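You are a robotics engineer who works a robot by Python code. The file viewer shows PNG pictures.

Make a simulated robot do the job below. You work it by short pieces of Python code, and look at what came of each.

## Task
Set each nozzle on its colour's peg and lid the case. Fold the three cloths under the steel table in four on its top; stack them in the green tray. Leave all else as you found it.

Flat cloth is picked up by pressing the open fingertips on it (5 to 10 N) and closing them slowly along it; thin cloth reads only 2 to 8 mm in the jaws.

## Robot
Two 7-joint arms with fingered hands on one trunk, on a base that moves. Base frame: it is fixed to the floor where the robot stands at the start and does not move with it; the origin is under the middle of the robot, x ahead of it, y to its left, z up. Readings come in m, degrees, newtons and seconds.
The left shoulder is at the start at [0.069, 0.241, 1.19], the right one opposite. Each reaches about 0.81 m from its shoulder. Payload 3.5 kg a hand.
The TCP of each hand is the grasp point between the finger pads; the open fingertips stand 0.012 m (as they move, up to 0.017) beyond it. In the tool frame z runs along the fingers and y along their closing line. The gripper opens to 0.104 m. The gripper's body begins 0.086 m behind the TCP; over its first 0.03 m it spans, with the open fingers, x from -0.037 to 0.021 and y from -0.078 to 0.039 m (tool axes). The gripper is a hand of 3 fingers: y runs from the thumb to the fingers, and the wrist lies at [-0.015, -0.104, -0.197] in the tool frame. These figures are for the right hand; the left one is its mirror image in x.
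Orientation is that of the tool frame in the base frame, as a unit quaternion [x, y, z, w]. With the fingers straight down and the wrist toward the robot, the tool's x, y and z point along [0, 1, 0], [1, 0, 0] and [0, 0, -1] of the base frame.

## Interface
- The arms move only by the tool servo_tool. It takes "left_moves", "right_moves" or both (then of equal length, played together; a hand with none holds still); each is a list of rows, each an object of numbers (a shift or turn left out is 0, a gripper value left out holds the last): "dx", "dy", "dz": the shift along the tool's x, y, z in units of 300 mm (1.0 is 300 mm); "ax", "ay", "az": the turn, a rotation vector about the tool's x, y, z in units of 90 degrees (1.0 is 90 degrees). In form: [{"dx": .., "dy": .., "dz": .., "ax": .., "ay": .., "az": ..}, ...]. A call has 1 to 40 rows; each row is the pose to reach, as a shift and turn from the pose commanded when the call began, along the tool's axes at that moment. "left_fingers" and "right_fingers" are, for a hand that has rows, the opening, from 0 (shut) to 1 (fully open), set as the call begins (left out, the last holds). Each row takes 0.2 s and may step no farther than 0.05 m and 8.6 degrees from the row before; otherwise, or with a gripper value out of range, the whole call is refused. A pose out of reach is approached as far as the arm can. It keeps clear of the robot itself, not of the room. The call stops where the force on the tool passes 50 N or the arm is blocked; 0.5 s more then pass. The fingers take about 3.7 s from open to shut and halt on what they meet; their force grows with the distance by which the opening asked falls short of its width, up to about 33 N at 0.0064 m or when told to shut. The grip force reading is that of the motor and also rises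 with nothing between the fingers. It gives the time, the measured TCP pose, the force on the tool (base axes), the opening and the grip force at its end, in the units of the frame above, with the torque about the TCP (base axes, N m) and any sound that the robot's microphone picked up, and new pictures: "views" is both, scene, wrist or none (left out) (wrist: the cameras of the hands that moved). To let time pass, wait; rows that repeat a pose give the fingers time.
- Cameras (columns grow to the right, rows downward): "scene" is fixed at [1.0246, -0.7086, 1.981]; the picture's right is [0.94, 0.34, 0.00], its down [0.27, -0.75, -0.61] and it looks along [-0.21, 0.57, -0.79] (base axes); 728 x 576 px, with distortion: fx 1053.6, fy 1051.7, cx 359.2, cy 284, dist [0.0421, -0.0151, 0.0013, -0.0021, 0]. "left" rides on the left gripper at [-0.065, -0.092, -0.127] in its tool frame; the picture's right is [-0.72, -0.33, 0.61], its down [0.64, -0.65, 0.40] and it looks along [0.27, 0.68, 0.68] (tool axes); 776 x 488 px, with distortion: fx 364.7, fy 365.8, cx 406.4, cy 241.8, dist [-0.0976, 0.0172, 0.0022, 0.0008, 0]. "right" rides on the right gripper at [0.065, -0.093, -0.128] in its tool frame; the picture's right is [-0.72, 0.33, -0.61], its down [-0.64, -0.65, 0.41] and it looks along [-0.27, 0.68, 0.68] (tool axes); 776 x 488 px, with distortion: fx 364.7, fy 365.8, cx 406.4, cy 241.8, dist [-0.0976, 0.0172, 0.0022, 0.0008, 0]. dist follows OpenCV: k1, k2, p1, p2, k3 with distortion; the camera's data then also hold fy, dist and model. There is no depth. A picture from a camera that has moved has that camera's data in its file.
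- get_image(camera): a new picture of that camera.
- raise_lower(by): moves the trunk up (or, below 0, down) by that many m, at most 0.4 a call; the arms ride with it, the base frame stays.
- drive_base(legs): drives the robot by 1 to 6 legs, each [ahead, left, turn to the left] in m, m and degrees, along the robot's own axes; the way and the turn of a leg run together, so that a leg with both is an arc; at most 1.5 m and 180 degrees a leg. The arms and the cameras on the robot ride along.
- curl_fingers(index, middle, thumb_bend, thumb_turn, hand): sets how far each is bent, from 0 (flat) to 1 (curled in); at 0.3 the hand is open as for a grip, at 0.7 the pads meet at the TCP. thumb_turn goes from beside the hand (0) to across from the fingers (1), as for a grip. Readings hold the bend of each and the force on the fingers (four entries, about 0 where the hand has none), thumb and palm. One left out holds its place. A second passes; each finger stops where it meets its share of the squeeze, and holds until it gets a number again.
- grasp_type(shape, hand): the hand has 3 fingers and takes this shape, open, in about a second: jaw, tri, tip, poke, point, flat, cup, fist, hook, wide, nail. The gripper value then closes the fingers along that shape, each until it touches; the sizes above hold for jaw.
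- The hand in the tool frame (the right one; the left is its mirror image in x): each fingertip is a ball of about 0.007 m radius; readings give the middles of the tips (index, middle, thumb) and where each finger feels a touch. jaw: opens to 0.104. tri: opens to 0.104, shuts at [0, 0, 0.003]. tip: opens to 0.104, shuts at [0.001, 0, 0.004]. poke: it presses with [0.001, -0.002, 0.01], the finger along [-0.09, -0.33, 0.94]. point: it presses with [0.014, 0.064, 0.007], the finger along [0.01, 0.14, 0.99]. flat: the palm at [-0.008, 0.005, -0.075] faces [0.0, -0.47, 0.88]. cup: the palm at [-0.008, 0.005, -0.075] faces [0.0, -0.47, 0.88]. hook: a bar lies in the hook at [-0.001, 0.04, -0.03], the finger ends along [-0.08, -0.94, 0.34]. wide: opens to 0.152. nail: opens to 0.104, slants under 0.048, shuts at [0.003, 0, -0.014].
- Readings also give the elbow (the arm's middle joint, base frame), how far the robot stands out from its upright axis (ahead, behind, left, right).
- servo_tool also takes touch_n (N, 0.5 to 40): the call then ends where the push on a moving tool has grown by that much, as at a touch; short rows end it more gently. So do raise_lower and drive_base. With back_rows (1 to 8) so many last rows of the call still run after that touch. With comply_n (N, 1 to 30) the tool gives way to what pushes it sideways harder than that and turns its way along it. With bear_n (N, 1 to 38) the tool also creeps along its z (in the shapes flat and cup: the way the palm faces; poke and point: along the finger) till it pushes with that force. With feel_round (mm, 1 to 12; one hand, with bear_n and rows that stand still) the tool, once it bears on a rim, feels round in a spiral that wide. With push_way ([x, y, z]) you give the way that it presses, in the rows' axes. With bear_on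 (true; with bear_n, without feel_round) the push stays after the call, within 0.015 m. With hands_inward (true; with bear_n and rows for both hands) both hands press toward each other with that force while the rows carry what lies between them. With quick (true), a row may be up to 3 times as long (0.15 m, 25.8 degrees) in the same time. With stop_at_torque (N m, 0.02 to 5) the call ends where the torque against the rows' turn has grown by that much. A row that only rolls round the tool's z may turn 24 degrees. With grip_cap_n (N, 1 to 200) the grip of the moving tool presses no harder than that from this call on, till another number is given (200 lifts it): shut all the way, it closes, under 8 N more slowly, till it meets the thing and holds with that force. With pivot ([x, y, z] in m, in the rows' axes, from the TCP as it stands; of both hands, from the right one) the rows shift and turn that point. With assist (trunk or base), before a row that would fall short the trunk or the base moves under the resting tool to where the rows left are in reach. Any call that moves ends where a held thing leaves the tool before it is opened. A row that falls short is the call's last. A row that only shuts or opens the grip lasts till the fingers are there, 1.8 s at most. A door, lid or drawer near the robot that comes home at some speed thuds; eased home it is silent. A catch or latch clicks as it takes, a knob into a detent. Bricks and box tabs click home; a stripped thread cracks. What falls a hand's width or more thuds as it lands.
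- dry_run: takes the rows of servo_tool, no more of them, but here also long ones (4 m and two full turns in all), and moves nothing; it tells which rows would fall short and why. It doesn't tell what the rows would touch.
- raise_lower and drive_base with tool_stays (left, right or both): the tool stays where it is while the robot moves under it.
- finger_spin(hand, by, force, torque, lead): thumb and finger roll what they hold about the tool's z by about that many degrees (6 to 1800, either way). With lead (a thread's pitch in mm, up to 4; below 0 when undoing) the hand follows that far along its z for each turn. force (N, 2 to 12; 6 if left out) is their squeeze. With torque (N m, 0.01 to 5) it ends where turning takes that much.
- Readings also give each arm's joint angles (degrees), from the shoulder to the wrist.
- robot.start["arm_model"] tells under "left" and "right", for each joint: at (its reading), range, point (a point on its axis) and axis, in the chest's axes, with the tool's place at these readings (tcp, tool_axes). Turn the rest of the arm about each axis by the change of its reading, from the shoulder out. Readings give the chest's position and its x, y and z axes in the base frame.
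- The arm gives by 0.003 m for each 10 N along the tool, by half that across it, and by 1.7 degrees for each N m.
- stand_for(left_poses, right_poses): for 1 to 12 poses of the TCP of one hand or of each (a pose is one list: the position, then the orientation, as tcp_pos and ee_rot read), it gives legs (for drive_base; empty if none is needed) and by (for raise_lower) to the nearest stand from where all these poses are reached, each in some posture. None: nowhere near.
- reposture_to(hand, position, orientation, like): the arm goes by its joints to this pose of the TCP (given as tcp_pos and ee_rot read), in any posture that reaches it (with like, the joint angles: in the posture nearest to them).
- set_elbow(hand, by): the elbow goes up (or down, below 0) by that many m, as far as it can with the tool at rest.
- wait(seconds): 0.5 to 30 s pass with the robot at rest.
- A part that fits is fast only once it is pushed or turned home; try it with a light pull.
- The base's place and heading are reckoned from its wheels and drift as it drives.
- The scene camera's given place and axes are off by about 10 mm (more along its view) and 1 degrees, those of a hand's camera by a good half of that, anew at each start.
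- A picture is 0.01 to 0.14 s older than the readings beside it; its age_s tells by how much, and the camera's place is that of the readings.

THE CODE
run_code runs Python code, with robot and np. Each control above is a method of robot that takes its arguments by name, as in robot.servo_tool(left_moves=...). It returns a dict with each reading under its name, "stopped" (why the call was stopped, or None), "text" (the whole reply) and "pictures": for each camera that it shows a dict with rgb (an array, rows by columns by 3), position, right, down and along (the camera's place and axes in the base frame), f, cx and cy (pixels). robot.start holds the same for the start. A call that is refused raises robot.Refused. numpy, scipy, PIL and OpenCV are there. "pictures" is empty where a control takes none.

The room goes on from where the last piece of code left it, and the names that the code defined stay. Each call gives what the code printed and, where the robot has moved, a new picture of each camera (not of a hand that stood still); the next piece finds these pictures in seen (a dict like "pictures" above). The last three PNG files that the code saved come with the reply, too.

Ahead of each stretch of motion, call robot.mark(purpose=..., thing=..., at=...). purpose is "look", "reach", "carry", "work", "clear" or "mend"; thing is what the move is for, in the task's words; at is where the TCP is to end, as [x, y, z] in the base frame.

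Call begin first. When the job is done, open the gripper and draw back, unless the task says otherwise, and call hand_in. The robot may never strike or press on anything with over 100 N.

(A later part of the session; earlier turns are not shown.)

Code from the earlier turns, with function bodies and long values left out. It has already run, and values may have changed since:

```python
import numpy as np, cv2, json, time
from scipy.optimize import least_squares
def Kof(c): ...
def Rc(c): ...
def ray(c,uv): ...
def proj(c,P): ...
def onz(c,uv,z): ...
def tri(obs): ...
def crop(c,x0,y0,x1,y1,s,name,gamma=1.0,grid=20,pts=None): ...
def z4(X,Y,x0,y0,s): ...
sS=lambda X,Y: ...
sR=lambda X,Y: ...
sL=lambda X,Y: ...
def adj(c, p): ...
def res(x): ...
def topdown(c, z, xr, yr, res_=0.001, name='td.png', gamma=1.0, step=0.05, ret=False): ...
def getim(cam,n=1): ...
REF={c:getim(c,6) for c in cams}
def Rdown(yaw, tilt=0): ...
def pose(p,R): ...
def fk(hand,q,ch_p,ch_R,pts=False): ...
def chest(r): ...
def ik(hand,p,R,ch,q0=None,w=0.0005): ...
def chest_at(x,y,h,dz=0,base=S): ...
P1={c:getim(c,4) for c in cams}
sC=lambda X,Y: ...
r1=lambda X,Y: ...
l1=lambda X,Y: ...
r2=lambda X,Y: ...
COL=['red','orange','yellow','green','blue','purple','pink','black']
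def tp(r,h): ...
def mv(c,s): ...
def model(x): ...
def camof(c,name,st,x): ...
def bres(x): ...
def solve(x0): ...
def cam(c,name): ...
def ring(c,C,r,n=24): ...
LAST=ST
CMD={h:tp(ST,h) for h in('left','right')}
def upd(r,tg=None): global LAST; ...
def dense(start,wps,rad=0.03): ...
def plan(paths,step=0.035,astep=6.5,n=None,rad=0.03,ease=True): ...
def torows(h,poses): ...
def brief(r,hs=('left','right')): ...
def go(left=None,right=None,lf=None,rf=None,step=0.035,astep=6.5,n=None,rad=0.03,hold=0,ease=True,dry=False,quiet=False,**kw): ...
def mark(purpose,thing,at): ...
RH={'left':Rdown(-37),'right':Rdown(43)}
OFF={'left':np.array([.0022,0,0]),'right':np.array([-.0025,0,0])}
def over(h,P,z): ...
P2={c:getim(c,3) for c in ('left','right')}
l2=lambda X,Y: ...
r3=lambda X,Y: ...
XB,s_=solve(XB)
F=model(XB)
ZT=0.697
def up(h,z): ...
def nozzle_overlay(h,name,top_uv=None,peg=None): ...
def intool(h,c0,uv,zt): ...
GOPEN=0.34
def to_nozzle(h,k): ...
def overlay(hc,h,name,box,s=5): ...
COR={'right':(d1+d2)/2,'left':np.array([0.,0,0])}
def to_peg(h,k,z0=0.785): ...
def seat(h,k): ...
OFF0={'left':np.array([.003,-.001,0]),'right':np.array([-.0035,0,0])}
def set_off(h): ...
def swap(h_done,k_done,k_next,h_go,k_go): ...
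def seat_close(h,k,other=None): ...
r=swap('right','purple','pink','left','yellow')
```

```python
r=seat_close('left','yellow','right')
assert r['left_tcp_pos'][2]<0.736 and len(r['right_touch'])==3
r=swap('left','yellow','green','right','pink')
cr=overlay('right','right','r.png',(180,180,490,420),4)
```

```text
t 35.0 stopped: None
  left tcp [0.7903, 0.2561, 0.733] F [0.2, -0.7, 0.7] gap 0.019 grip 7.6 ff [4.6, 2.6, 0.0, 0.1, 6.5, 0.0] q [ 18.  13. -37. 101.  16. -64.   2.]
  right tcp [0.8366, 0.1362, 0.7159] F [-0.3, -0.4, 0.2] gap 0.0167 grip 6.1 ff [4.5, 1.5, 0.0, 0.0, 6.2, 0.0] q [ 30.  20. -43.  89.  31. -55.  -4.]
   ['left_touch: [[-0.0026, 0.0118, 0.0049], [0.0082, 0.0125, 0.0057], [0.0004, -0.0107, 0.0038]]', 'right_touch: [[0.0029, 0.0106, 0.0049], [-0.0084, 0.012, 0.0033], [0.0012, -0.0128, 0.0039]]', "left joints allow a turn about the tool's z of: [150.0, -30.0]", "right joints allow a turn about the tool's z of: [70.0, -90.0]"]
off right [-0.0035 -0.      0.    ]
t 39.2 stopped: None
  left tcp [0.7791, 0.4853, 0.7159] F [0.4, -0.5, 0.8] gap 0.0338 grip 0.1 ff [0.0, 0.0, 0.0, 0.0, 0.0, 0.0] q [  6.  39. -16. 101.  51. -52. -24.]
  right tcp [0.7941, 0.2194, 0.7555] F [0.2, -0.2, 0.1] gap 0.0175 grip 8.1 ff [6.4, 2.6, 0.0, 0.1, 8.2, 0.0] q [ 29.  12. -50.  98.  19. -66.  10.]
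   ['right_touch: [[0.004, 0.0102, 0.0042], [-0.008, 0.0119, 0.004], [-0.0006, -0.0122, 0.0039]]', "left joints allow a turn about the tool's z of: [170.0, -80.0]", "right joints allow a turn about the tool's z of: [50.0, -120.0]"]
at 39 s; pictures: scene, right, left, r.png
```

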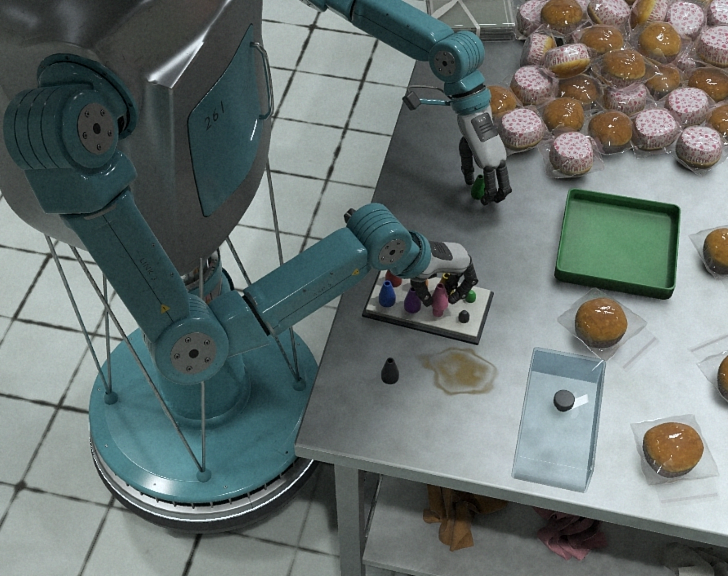

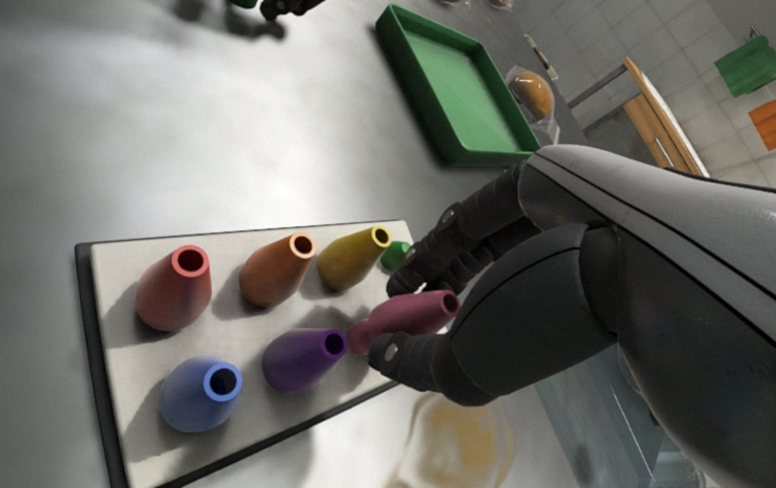

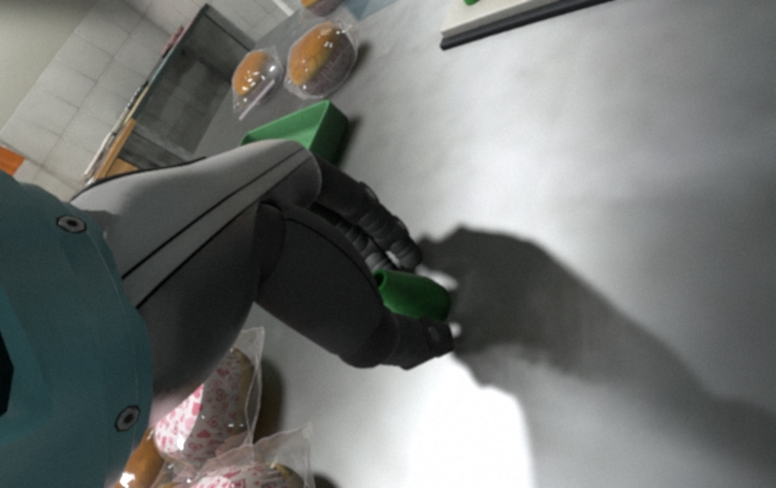

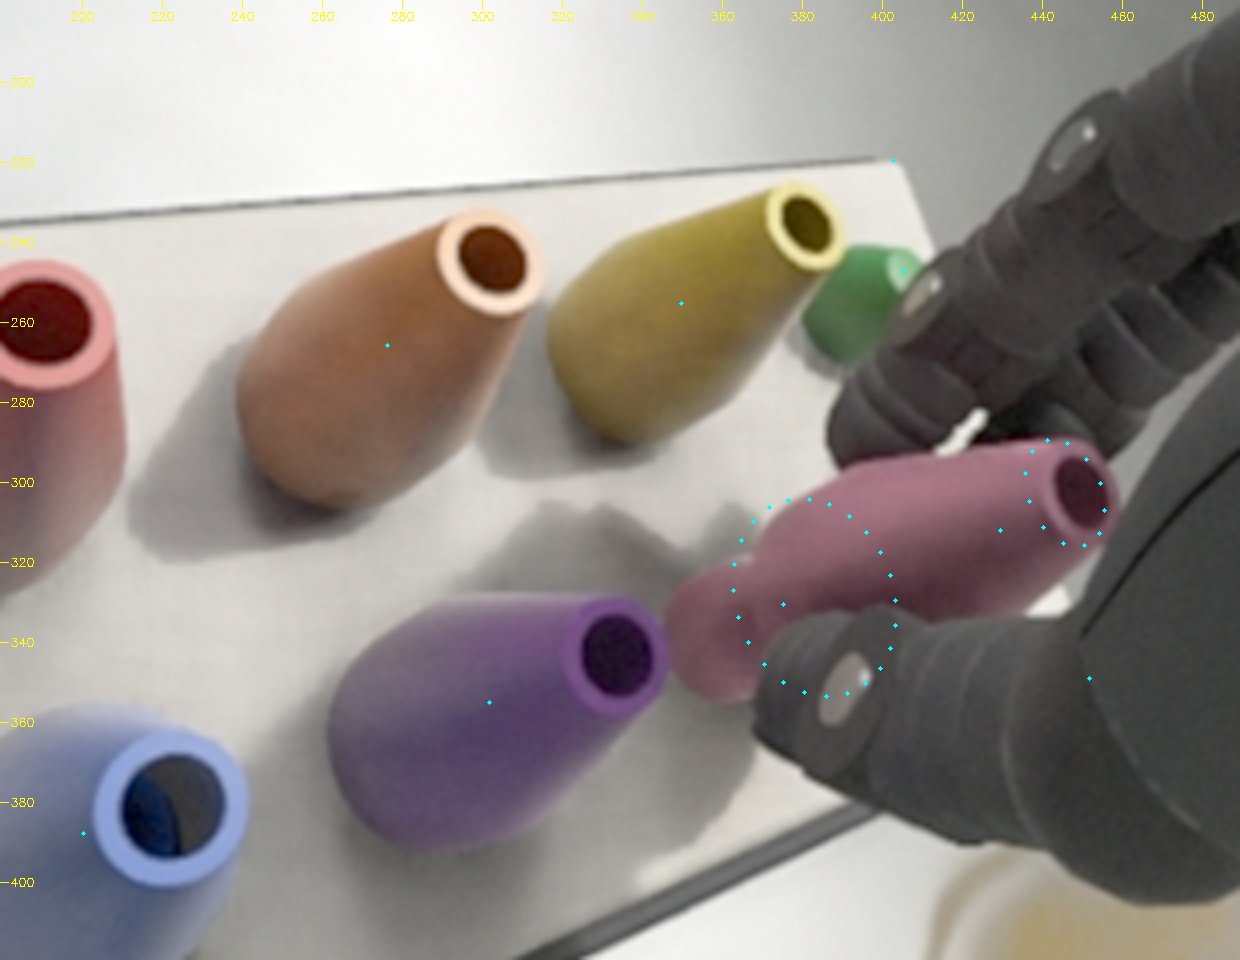

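```python
OFF['right'][:2]=[-.005,.0008]
r=seat_close('right','pink','left')
assert r['right_tcp_pos'][2]<0.736 and len(r['left_touch'])==3
r=swap('right','pink','black','left','green')
cl=overlay('left','left','l.png',(330,180,640,420),4)
```

```text
t 40.9 stopped: None
  right tcp [0.7922, 0.2202, 0.7326] F [0.0, -0.1, 0.2] gap 0.0175 grip 7.6 ff [6.4, 2.2, 0.0, 0.0, 8.3, 0.1] q [ 28.  12. -50.  95.  18. -62.   9.]
  left tcp [0.7789, 0.4851, 0.716] F [0.4, -0.3, 0.7] gap 0.0198 grip 5.8 ff [3.0, 1.6, 0.1, 0.1, 4.6, 0.0] q [  6.  39. -16. 101.  51. -52. -24.]
   ['left_touch: [[-0.003, 0.0129, 0.0043], [0.0081, 0.0136, 0.0036], [0.0014, -0.0095, 0.0045]]', 'right_touch: [[0.004, 0.0102, 0.0036], [-0.0079, 0.0126, 0.0039], [-0.0003, -0.0121, 0.0032]]', "left joints allow a turn about the tool's z of: [170.0, -80.0]", "right joints allow a turn about the tool's z of: [40.0, -110.0]"]
off left [0.003  0.0029 0.    ]
t 45.3 stopped: None
  left tcp [0.8296, 0.2581, 0.7563] F [0.0, 0.4, 0.8] gap 0.0205 grip 5.5 ff [3.3, 1.9, 0.0, 0.1, 4.4, 0.0] q [ 27.  14. -39.  97.  21. -66.   3.]
  right tcp [0.7602, 0.0958, 0.716] F [0.4, -0.6, 0.7] gap 0.0338 grip 0.0 ff [0.1, 0.0, 0.0, 0.0, 0.1, 0.1] q [ 17.  32. -42. 107.  28. -54.   2.]
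   ['left_touch: [[-0.0039, 0.0126, 0.0036], [0.0066, 0.0138, 0.0037], [-0.0003, -0.0098, 0.0029]]', "left joints allow a turn about the tool's z of: [110.0, -50.0]", "right joints allow a turn about the tool's z of: [70.0, -200.0]"]
at 45 s; pictures: scene, right, left, l.png
```

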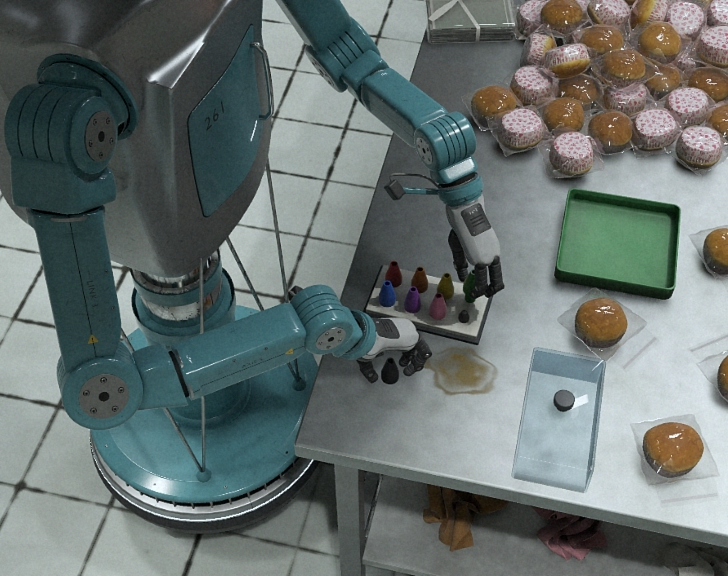

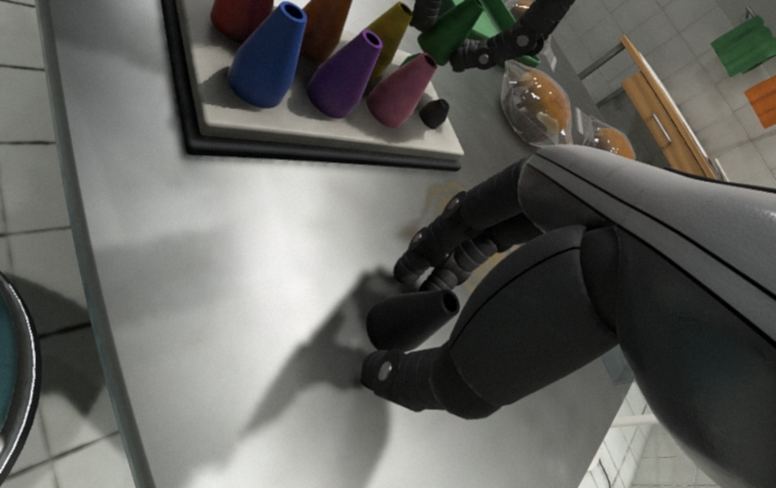

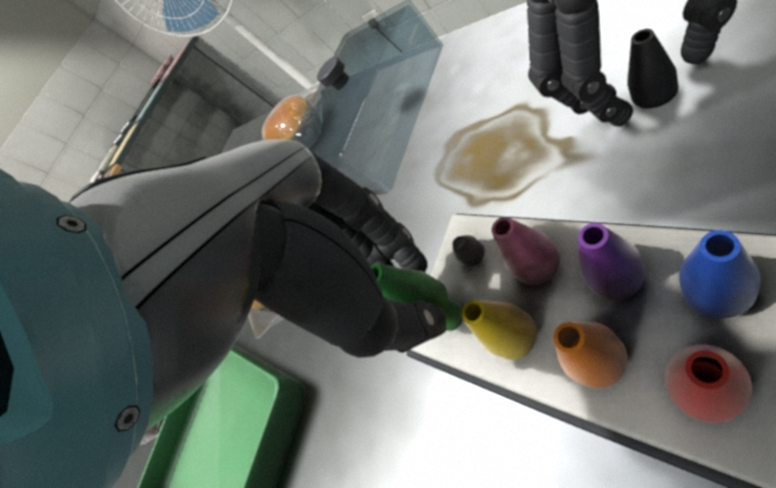

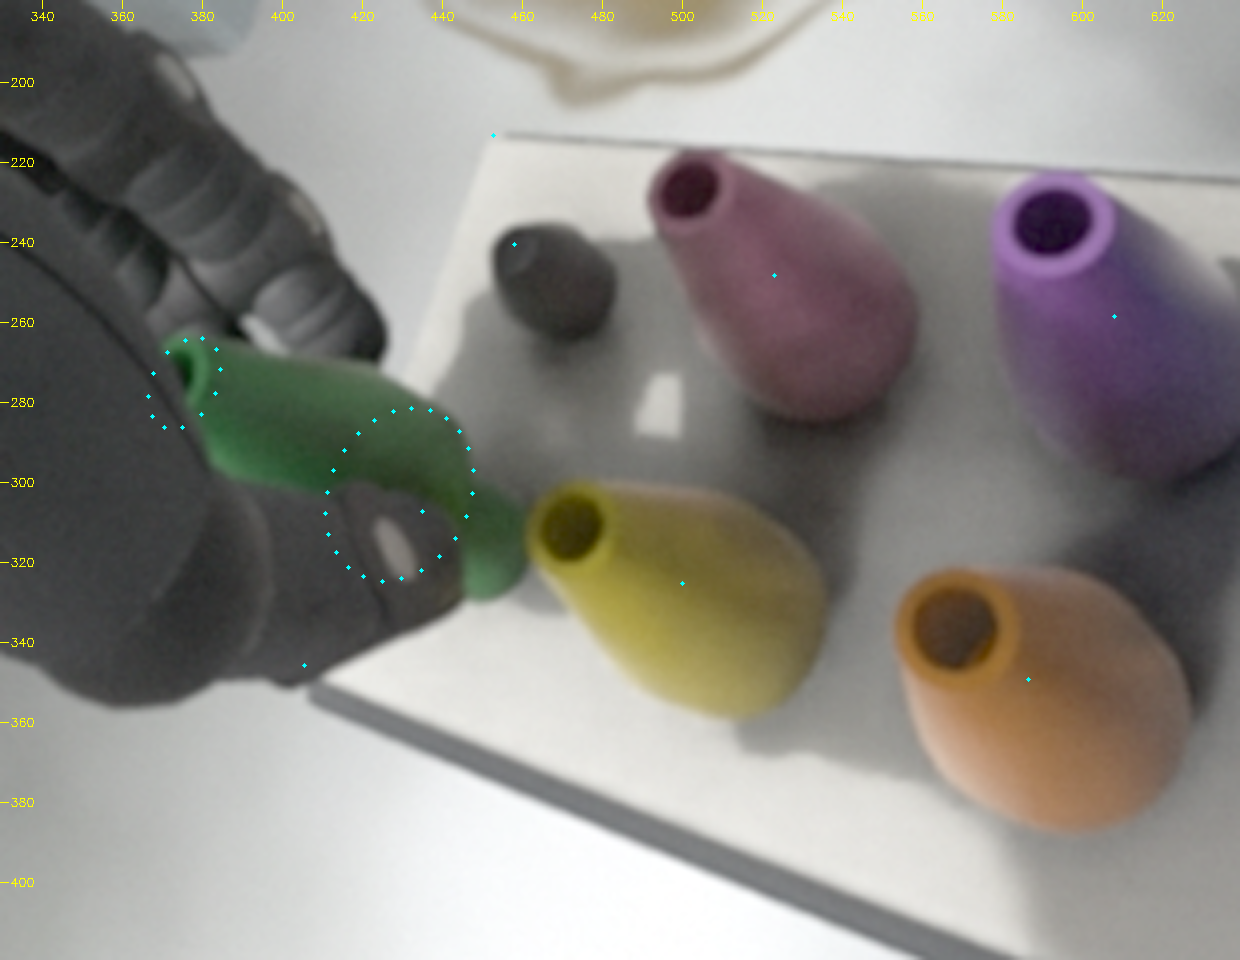

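```python
LIDL=cl
r=seat_close('left','green','right')
assert r['left_tcp_pos'][2]<0.736 and len(r['right_touch'])==3
def virt(h,p,R):
    c=cam(P2[h],h); p0,R0=P2pose[h]; T=R@R0.T; d=dict(c)
    d['position']=p+T@(c['position']-p0)
    for k in('right','down','along'): d[k]=T@c[k]
    return d
# tool pose belonging to P2
P2pose={'left':(np.array([0.7905,0.396,0.7683]),Rdown(-37)),'right':(np.array([0.8388,0.0194,0.7676]),Rdown(43))}
CP=[F[k] for k in('c_red','c_green','c_black','c_blue')]
for p,y in(([.74,.42,.80],-55),([.79,.40,.79],-55),([.79,.40,.79],-70),([.78,.38,.79],-45)):
    print(p,y,np.round(proj(virt('left',np.array(p),Rdown(y)),CP+[x+[0,0,.05] for x in CP])).tolist())
crop(LIDL,290,0,470,210,6,'l.png',0.8)
```

```text
t 46.9 stopped: None
  left tcp [0.8296, 0.259, 0.7331] F [0.6, -0.4, 0.6] gap 0.019 grip 7.6 ff [3.7, 2.8, 0.0, 0.1, 5.8, 0.1] q [ 26.  13. -39.  93.  20. -62.   2.]
  right tcp [0.7604, 0.0957, 0.716] F [0.5, -0.6, 0.8] gap 0.0182 grip 8.0 ff [6.1, 2.7, 0.0, 0.0, 7.8, 0.0] q [ 17.  32. -42. 107.  28. -55.   2.]
   ['left_touch: [[-0.0027, 0.0134, 0.0036], [0.0082, 0.0129, 0.0048], [0.0007, -0.0098, 0.0036]]', 'right_touch: [[0.0042, 0.0089, 0.004], [-0.0104, 0.0103, 0.0047], [-0.0017, -0.0126, 0.0043]]', "left joints allow a turn about the tool's z of: [100.0, -50.0]", "right joints allow a turn about the tool's z of: [70.0, -200.0]"]
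[0.74, 0.42, 0.8] -55 [[566.0, 140.0], [390.0, 198.0], [401.0, 130.0], [554.0, 61.0], [543.0, 94.0], [356.0, 172.0], [371.0, 101.0], [533.0, 14.0]]
[0.79, 0.4, 0.79] -55 [[642.0, 133.0], [422.0, 200.0], [430.0, 123.0], [616.0, 43.0], [627.0, 75.0], [386.0, 169.0], [400.0, 89.0], [599.0, -15.0]]
[0.79, 0.4, 0.79] -70 [[583.0, 123.0], [395.0, 226.0], [388.0, 157.0], [541.0, 57.0], [560.0, 71.0], [356.0, 199.0], [355.0, 128.0], [517.0, 10.0]]
[0.78, 0.38, 0.79] -45 [[663.0, 180.0], [428.0, 206.0], [450.0, 121.0], [658.0, 66.0], [652.0, 125.0], [391.0, 175.0], [419.0, 85.0], [646.0, 3.0]]
at 47 s; pictures: scene, right, left, l.png
```

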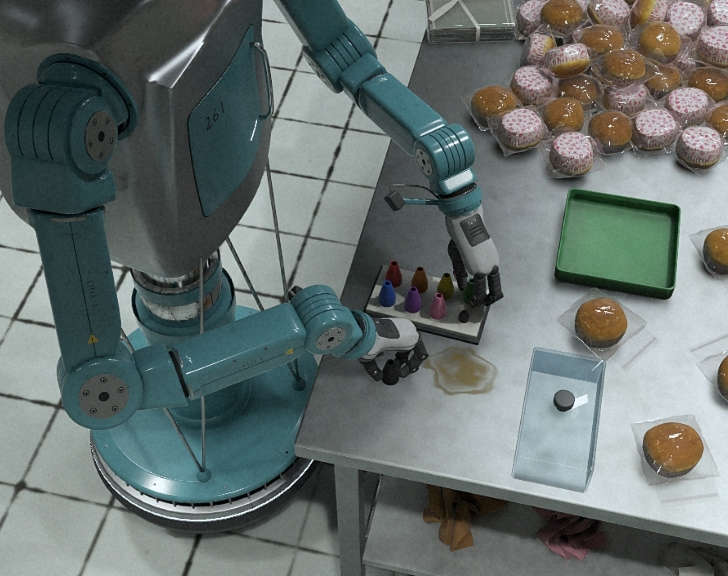

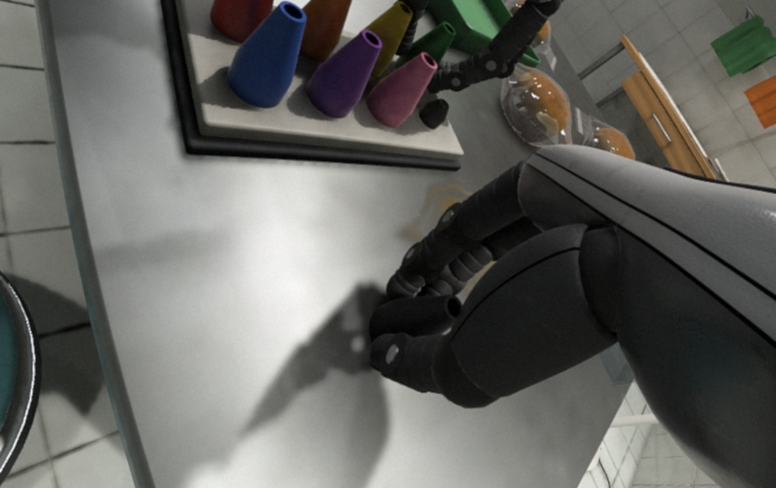

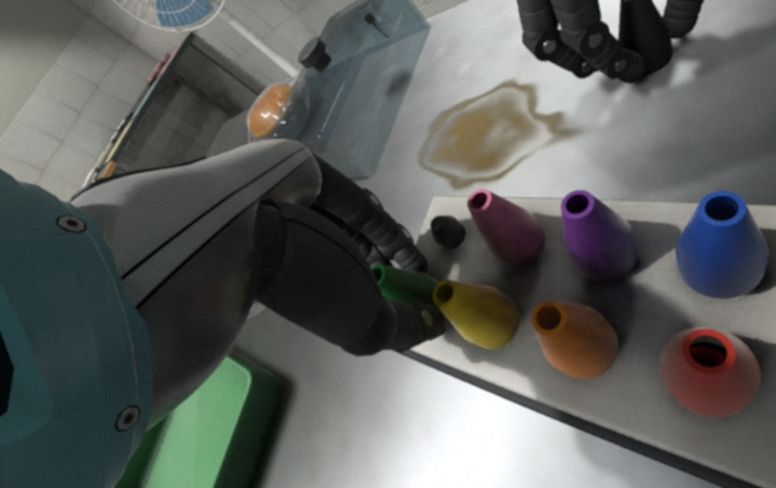

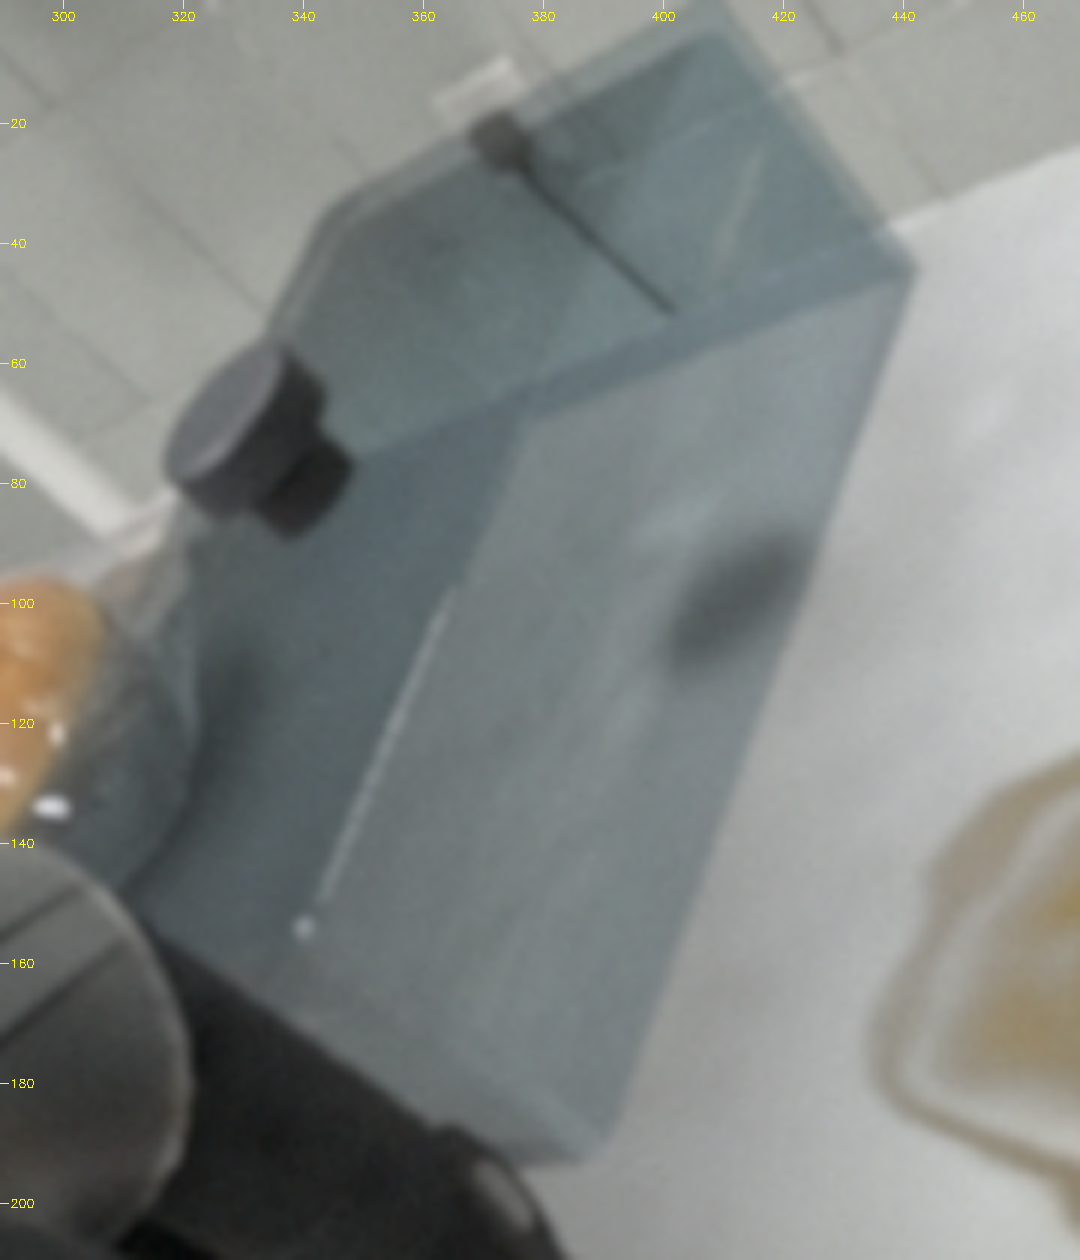

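```python
OFF0['right']=np.array([-.0045,0,0])
r=swap('left','green',[up('left',0.79),(np.array([.76,.41,.79]),Rdown(-45))],'right','black')
cr=overlay('right','right','r.png',(180,180,490,420),4)
SC=camof(REF['scene'],'scene',0,XB)
sLd=lambda X,Y:z4(X,Y,490,330,8); lL=lambda X,Y:z4(X,Y,290,0,6)
cL=cam(LIDL,'left')
print('knob top',tri([(SC,sLd(595,546)),(cL,lL(226,410))]))
for n,c,uv in [('near-right L',cL,lL(920,267)),('near-left L',cL,lL(600,1163)),('near-right S',SC,sLd(165,1183)),('far-right S',SC,sLd(765,1306)),('near-left R1',cam(P1['right'],'right'),r2(107,418)),('near-left R2',cam(P2['right'],'right'),r3(1182,433))]:
    print(n,onz(c,uv,ZT))
for z in(.755,.76,.765): print(z,onz(SC,sLd(352,132),z),onz(SC,sLd(932,245),z),onz(SC,sLd(832,1130),z),onz(cL,lL(335,205),z),onz(cam(P1['right'],'right'),r2(338,85),z))
```

```text
off right [-0.0045  0.0008  0.    ]
t 50.9 stopped: None
  left tcp [0.7597, 0.4095, 0.791] F [0.6, -1.2, 0.5] gap 0.0338 grip 0.1 ff [0.0, 0.0, 0.0, 0.1, 0.0, 0.0] q [ 12.  43. -24. 118.  47. -63. -10.]
  right tcp [0.8327, 0.2219, 0.756] F [0.2, -0.2, 0.6] gap 0.0148 grip 7.8 ff [4.8, 2.2, 0.1, 0.0, 7.0, 0.1] q [ 34.  10. -48.  89.  22. -63.   6.]
   ['right_touch: [[0.0045, 0.0087, 0.0046], [-0.0098, 0.0111, 0.0042], [-0.0003, -0.0126, 0.0045]]', "left joints allow a turn about the tool's z of: [200.0, -100.0]", "right joints allow a turn about the tool's z of: [50.0, -90.0]"]
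knob top (array([1.0101, 0.0921, 0.7784]), [0.0003, 0.0003])
near-right L [ 0.9751 -0.0061  0.697 ]
near-left L [0.9528 0.1754 0.697 ]
near-right S [ 0.9703 -0.0035  0.697 ]
far-right S [1.0705 0.0092 0.697 ]
near-left R1 [0.9526 0.1746 0.697 ]
near-left R2 [0.9527 0.1748 0.697 ]
0.755 [0.9489 0.177  0.755 ] [1.0502 0.1885 0.755 ] [1.0717 0.0114 0.755 ] [1.0761 0.003  0.755 ] [1.0529 0.1863 0.755 ]
0.76 [0.9492 0.1734 0.76  ] [1.0501 0.1849 0.76  ] [1.0715 0.0085 0.76  ] [1.0627 0.0129 0.76  ] [1.045  0.1866 0.76  ]
0.765 [0.9496 0.1698 0.765 ] [1.05   0.1812 0.765 ] [1.0714 0.0056 0.765 ] [1.0493 0.0227 0.765 ] [1.0371 0.187  0.765 ]
at 51 s; pictures: scene, right, left, r.png
```

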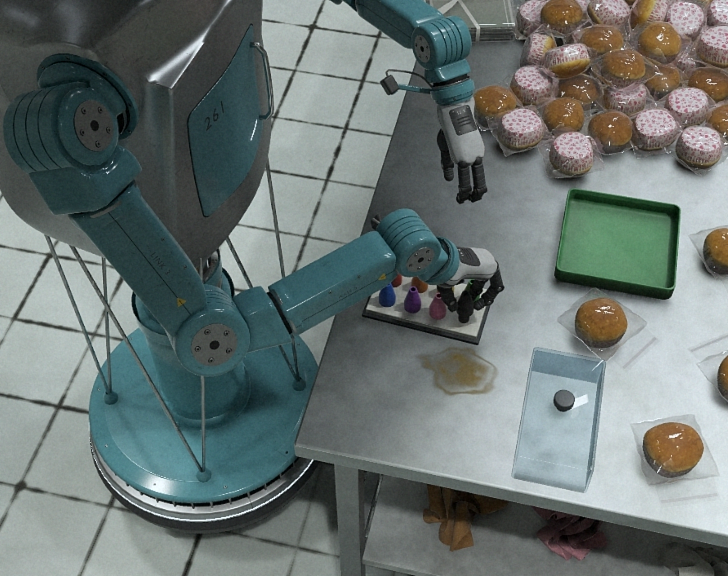

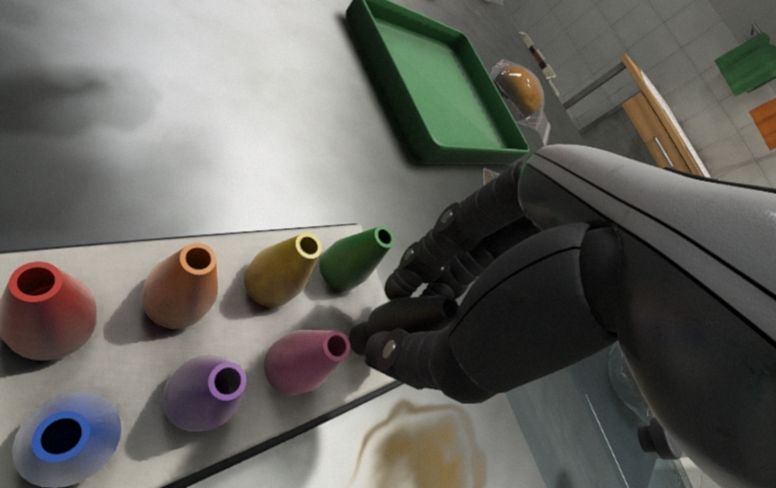

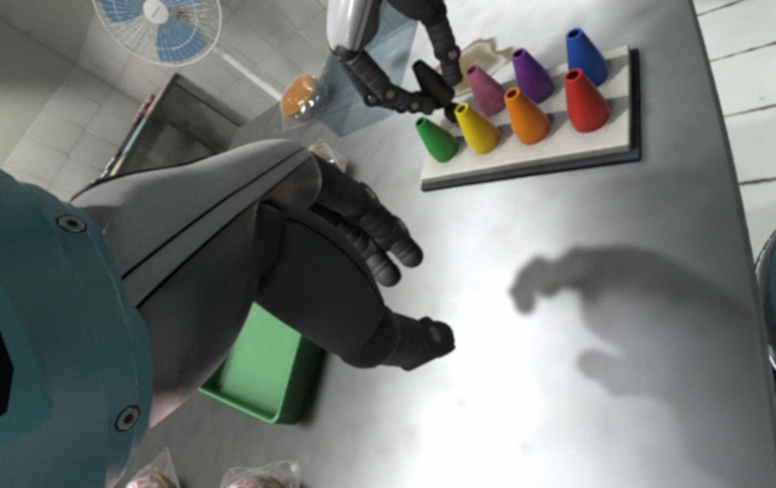

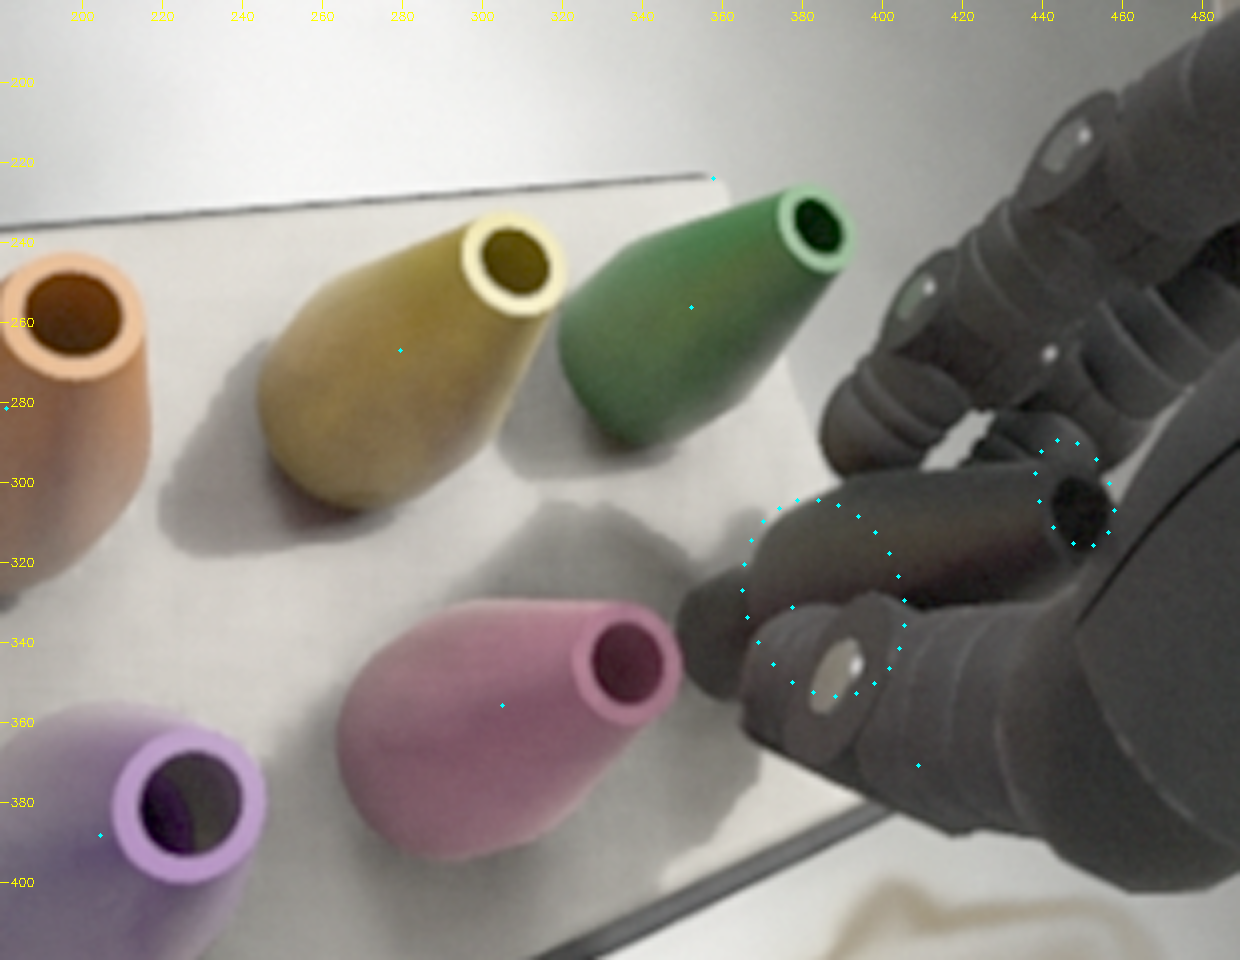

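```python
OFF['right'][:2]=[-.005,-.0003]
r=seat_close('right','black')
assert r['right_tcp_pos'][2]<0.737
mark('clear','black nozzle',CMD['right'][0])
go(rf=0.40,quiet=True)
KN=np.array([1.0103,0.092,0.7784]); RH['right']=Rdown(-10); OFF['right']=np.array([-.0035,0,0])
w=[up('right',0.80),over('right',KN,0.82),over('right',KN,0.80)]
go(right=w,dry=True)
mark('reach','lid',w[-1][0])
r=go(right=w,rf=0.45,rad=0.025)
cr=getim('right',3);c=cam(cr,'right')
crop(cr,130,100,500,488,3,'r.png',0.7,pts=ring(c,KN,.013))
```

```text
t 52.4 stopped: None
  right tcp [0.8331, 0.2228, 0.7327] F [-0.5, 0.3, 1.0] gap 0.0148 grip 7.5 ff [4.9, 3.1, 0.1, 0.1, 7.9, 0.0] q [ 34.   9. -49.  85.  22. -59.   5.]
   ['right_touch: [[0.0039, 0.01, 0.0042], [-0.011, 0.0112, 0.0035], [-0.0019, -0.0127, 0.0043]]', "right joints allow a turn about the tool's z of: [50.0, -80.0]"]
dry 13 every row is in reach
right fingertips at the last pose, as now bent (base frame): [[1.039, 0.096, 0.796], [1.036, 0.08, 0.796], [0.982, 0.1, 0.797]]
t 57.1 stopped: None
  right tcp [1.0106, 0.0946, 0.7998] F [0.3, -0.3, 0.2] gap 0.046 grip 0.0 ff [0.0, 0.0, 0.0, 0.1, 0.0, 0.0] q [ 54.   2. -36.  57.   2. -67.  42.]
   ["right joints allow a turn about the tool's z of: [40.0, -60.0]"]
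at 57 s; pictures: scene, right, r.png
```

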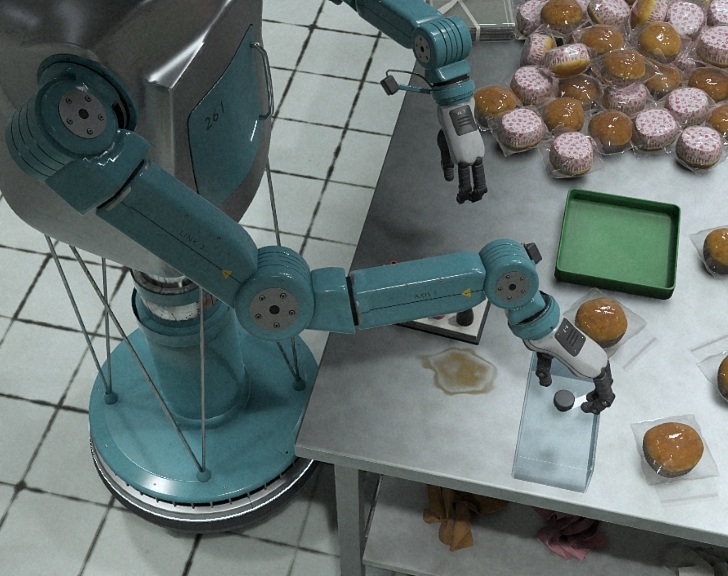

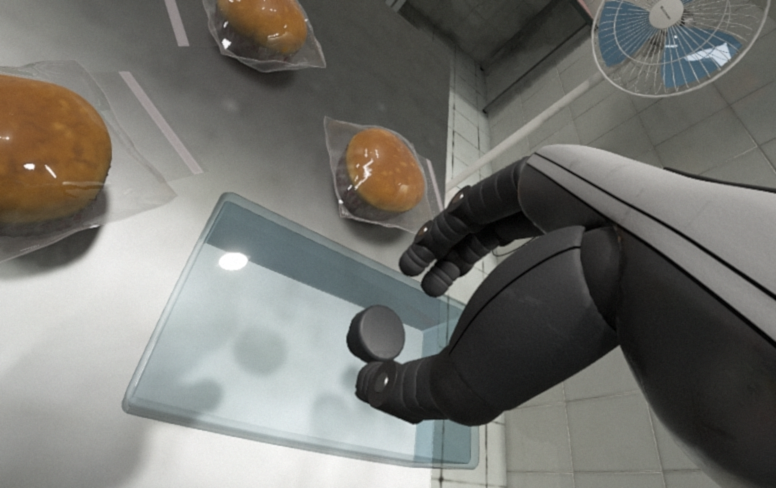

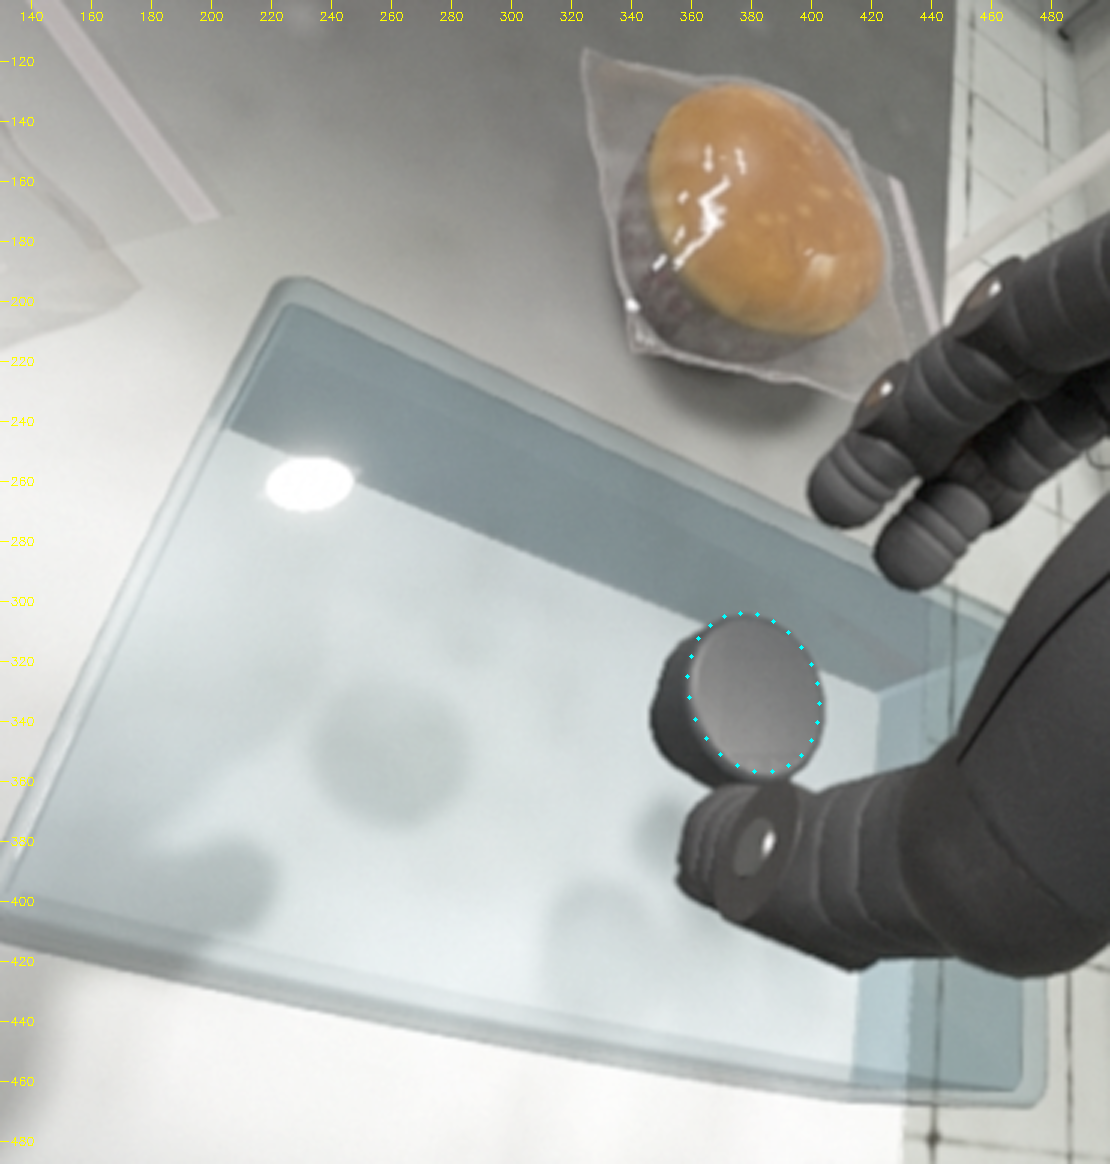

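```python
LID0=cr
b=over('right',KN+[.0003,0,0],0.7765)
mark('reach','lid',b[0])
r=go(right=[b],step=0.015,quiet=True)
r=go(rf=0,grip_cap_n=16)
cr=getim('right',3);c=cam(cr,'right')
def lidpts(C,th,z0,H=0.061,hl=.091,hw=.051,n=12):
    ex=np.array([np.cos(th),np.sin(th),0]);ey=np.array([-np.sin(th),np.cos(th),0]);out=[]
    cs=[(1,1),(1,-1),(-1,-1),(-1,1)]
    for z in(z0,z0+H):
        for (a,b),(a2,b2) in zip(cs,cs[1:]+cs[:1]):
            for t in np.linspace(0,1,n): out.append(np.array([C[0],C[1],z])+ex*hl*(a+(a2-a)*t)+ey*hw*(b+(b2-b)*t))
    return np.array(out)
crop(cr,60,100,560,488,2.6,'r.png',0.8,pts=proj(c,lidpts(KN,np.radians(96.5),ZT)))
```

```text
t 60.4 stopped: None
  right tcp [1.0111, 0.0951, 0.7768] F [0.2, 0.3, 0.9] gap 0.0167 grip 14.1 ff [8.5, 2.9, 0.1, 0.0, 12.3, 0.0] q [ 53.   1. -36.  52.   1. -62.  43.]
   ['left_mean force: [0.24, -1.02, 0.47]', 'right_mean force: [0.36, 0.06, 0.4]', 'right_touch: [[0.0051, 0.0088, 0.0043], [-0.0088, 0.0107, 0.0044], [-0.0012, -0.0158, 0.0039]]', "right joints allow a turn about the tool's z of: [30.0, -60.0]"]
at 60 s; pictures: scene, right, r.png
```

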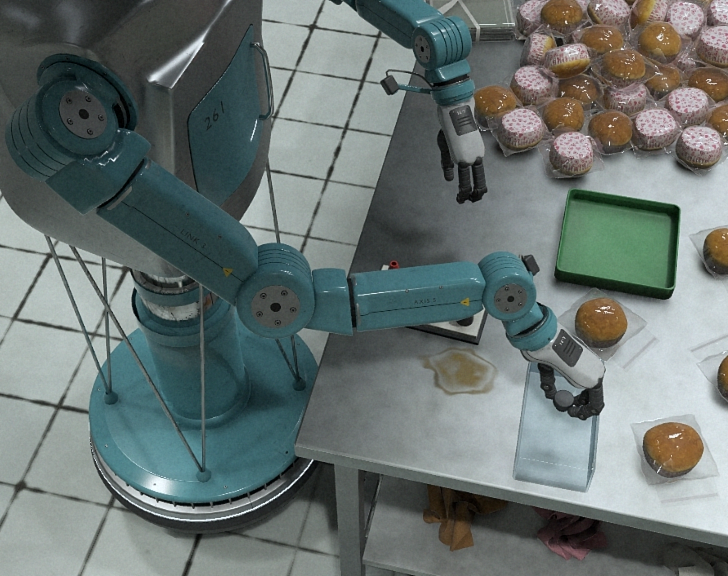

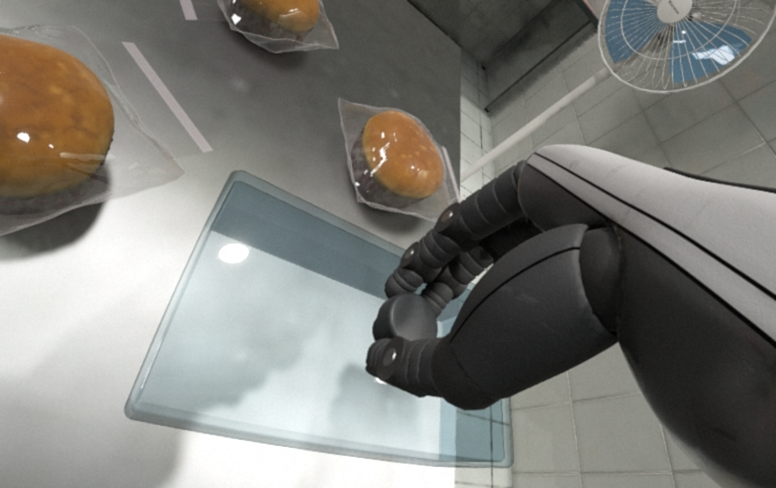

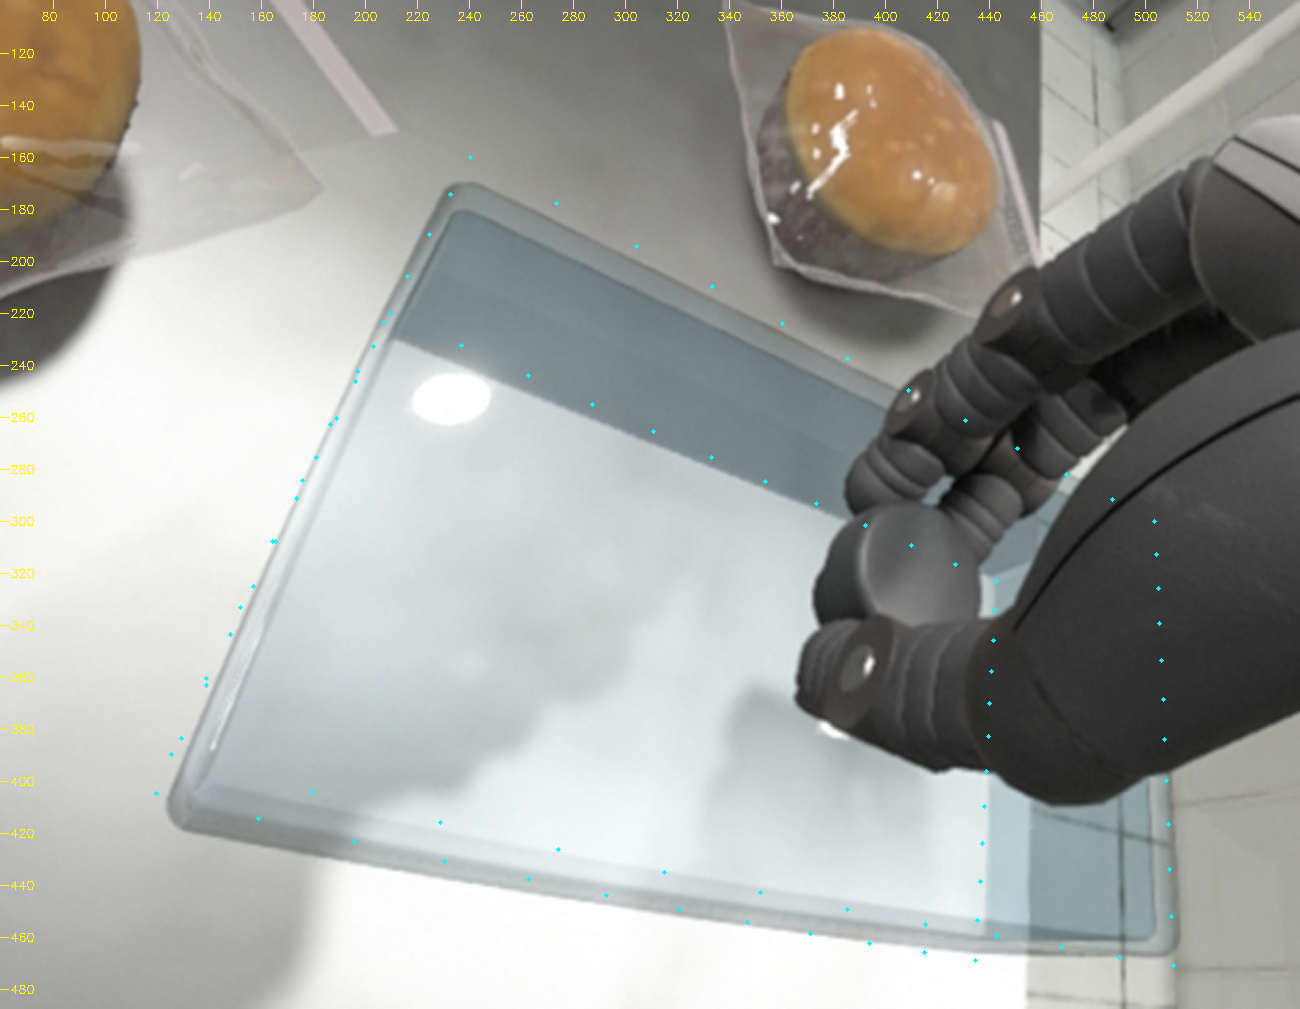

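```python
zz=lambda X,Y:z4(X,Y,60,100,2.6)
LO=[((1,-1,1),zz(458,208)),((1,-1,0),zz(392,338)),((-1,1,1),zz(1155,938)),((-1,1,0),zz(985,935)),((-1,-1,0),zz(988,578)),((1,1,0),zz(213,785))]
def lidfit(c,LO,x0):
    def f(x):
        ex=np.array([np.cos(x[2]),np.sin(x[2]),0]);ey=np.array([-np.sin(x[2]),np.cos(x[2]),0])
        return np.concatenate([proj(c,np.array([x[0],x[1],ZT+k*x[5]])+a*x[3]*ex+b*x[4]*ey)[0]-uv for (a,b,k),uv in LO])
    s=least_squares(f,x0,x_scale=.01);print(s.x,np.degrees(s.x[2]),np.round(s.fun,1));return s.x
xl=lidfit(c,LO,[1.01,.092,1.68,.088,.048,.058])
LIDG=cr; p,R=tp(LAST,'right'); LIDOFF=R.T@(np.array([xl[0],xl[1],ZT])-p); yaw_now=np.degrees(np.arctan2(R[1,1],R[0,1])); DY=np.degrees(xl[2])-yaw_now
print(LIDOFF,yaw_now,DY)
# present case pose from left camera
cl=getim('left',3); crop(cl,400,20,680,210,5,'l.png',0.7,pts=proj(cam(cl,'left'),CP+[F['p_'+k]+[0,0,.0255] for k in COL]))
```

```text
[1.0114 0.0892 1.7116 0.089  0.0472 0.0542] 98.06667021579756 [ 3.4  0.6  1.5  0.4 -1.1 -3.3 -0.8 -1.6  2.4  1.8 -4.8  1.9]
[-0.0059  0.0013  0.0798] -9.904341100945732 107.97101131674329
at 60 s; pictures: l.png
```

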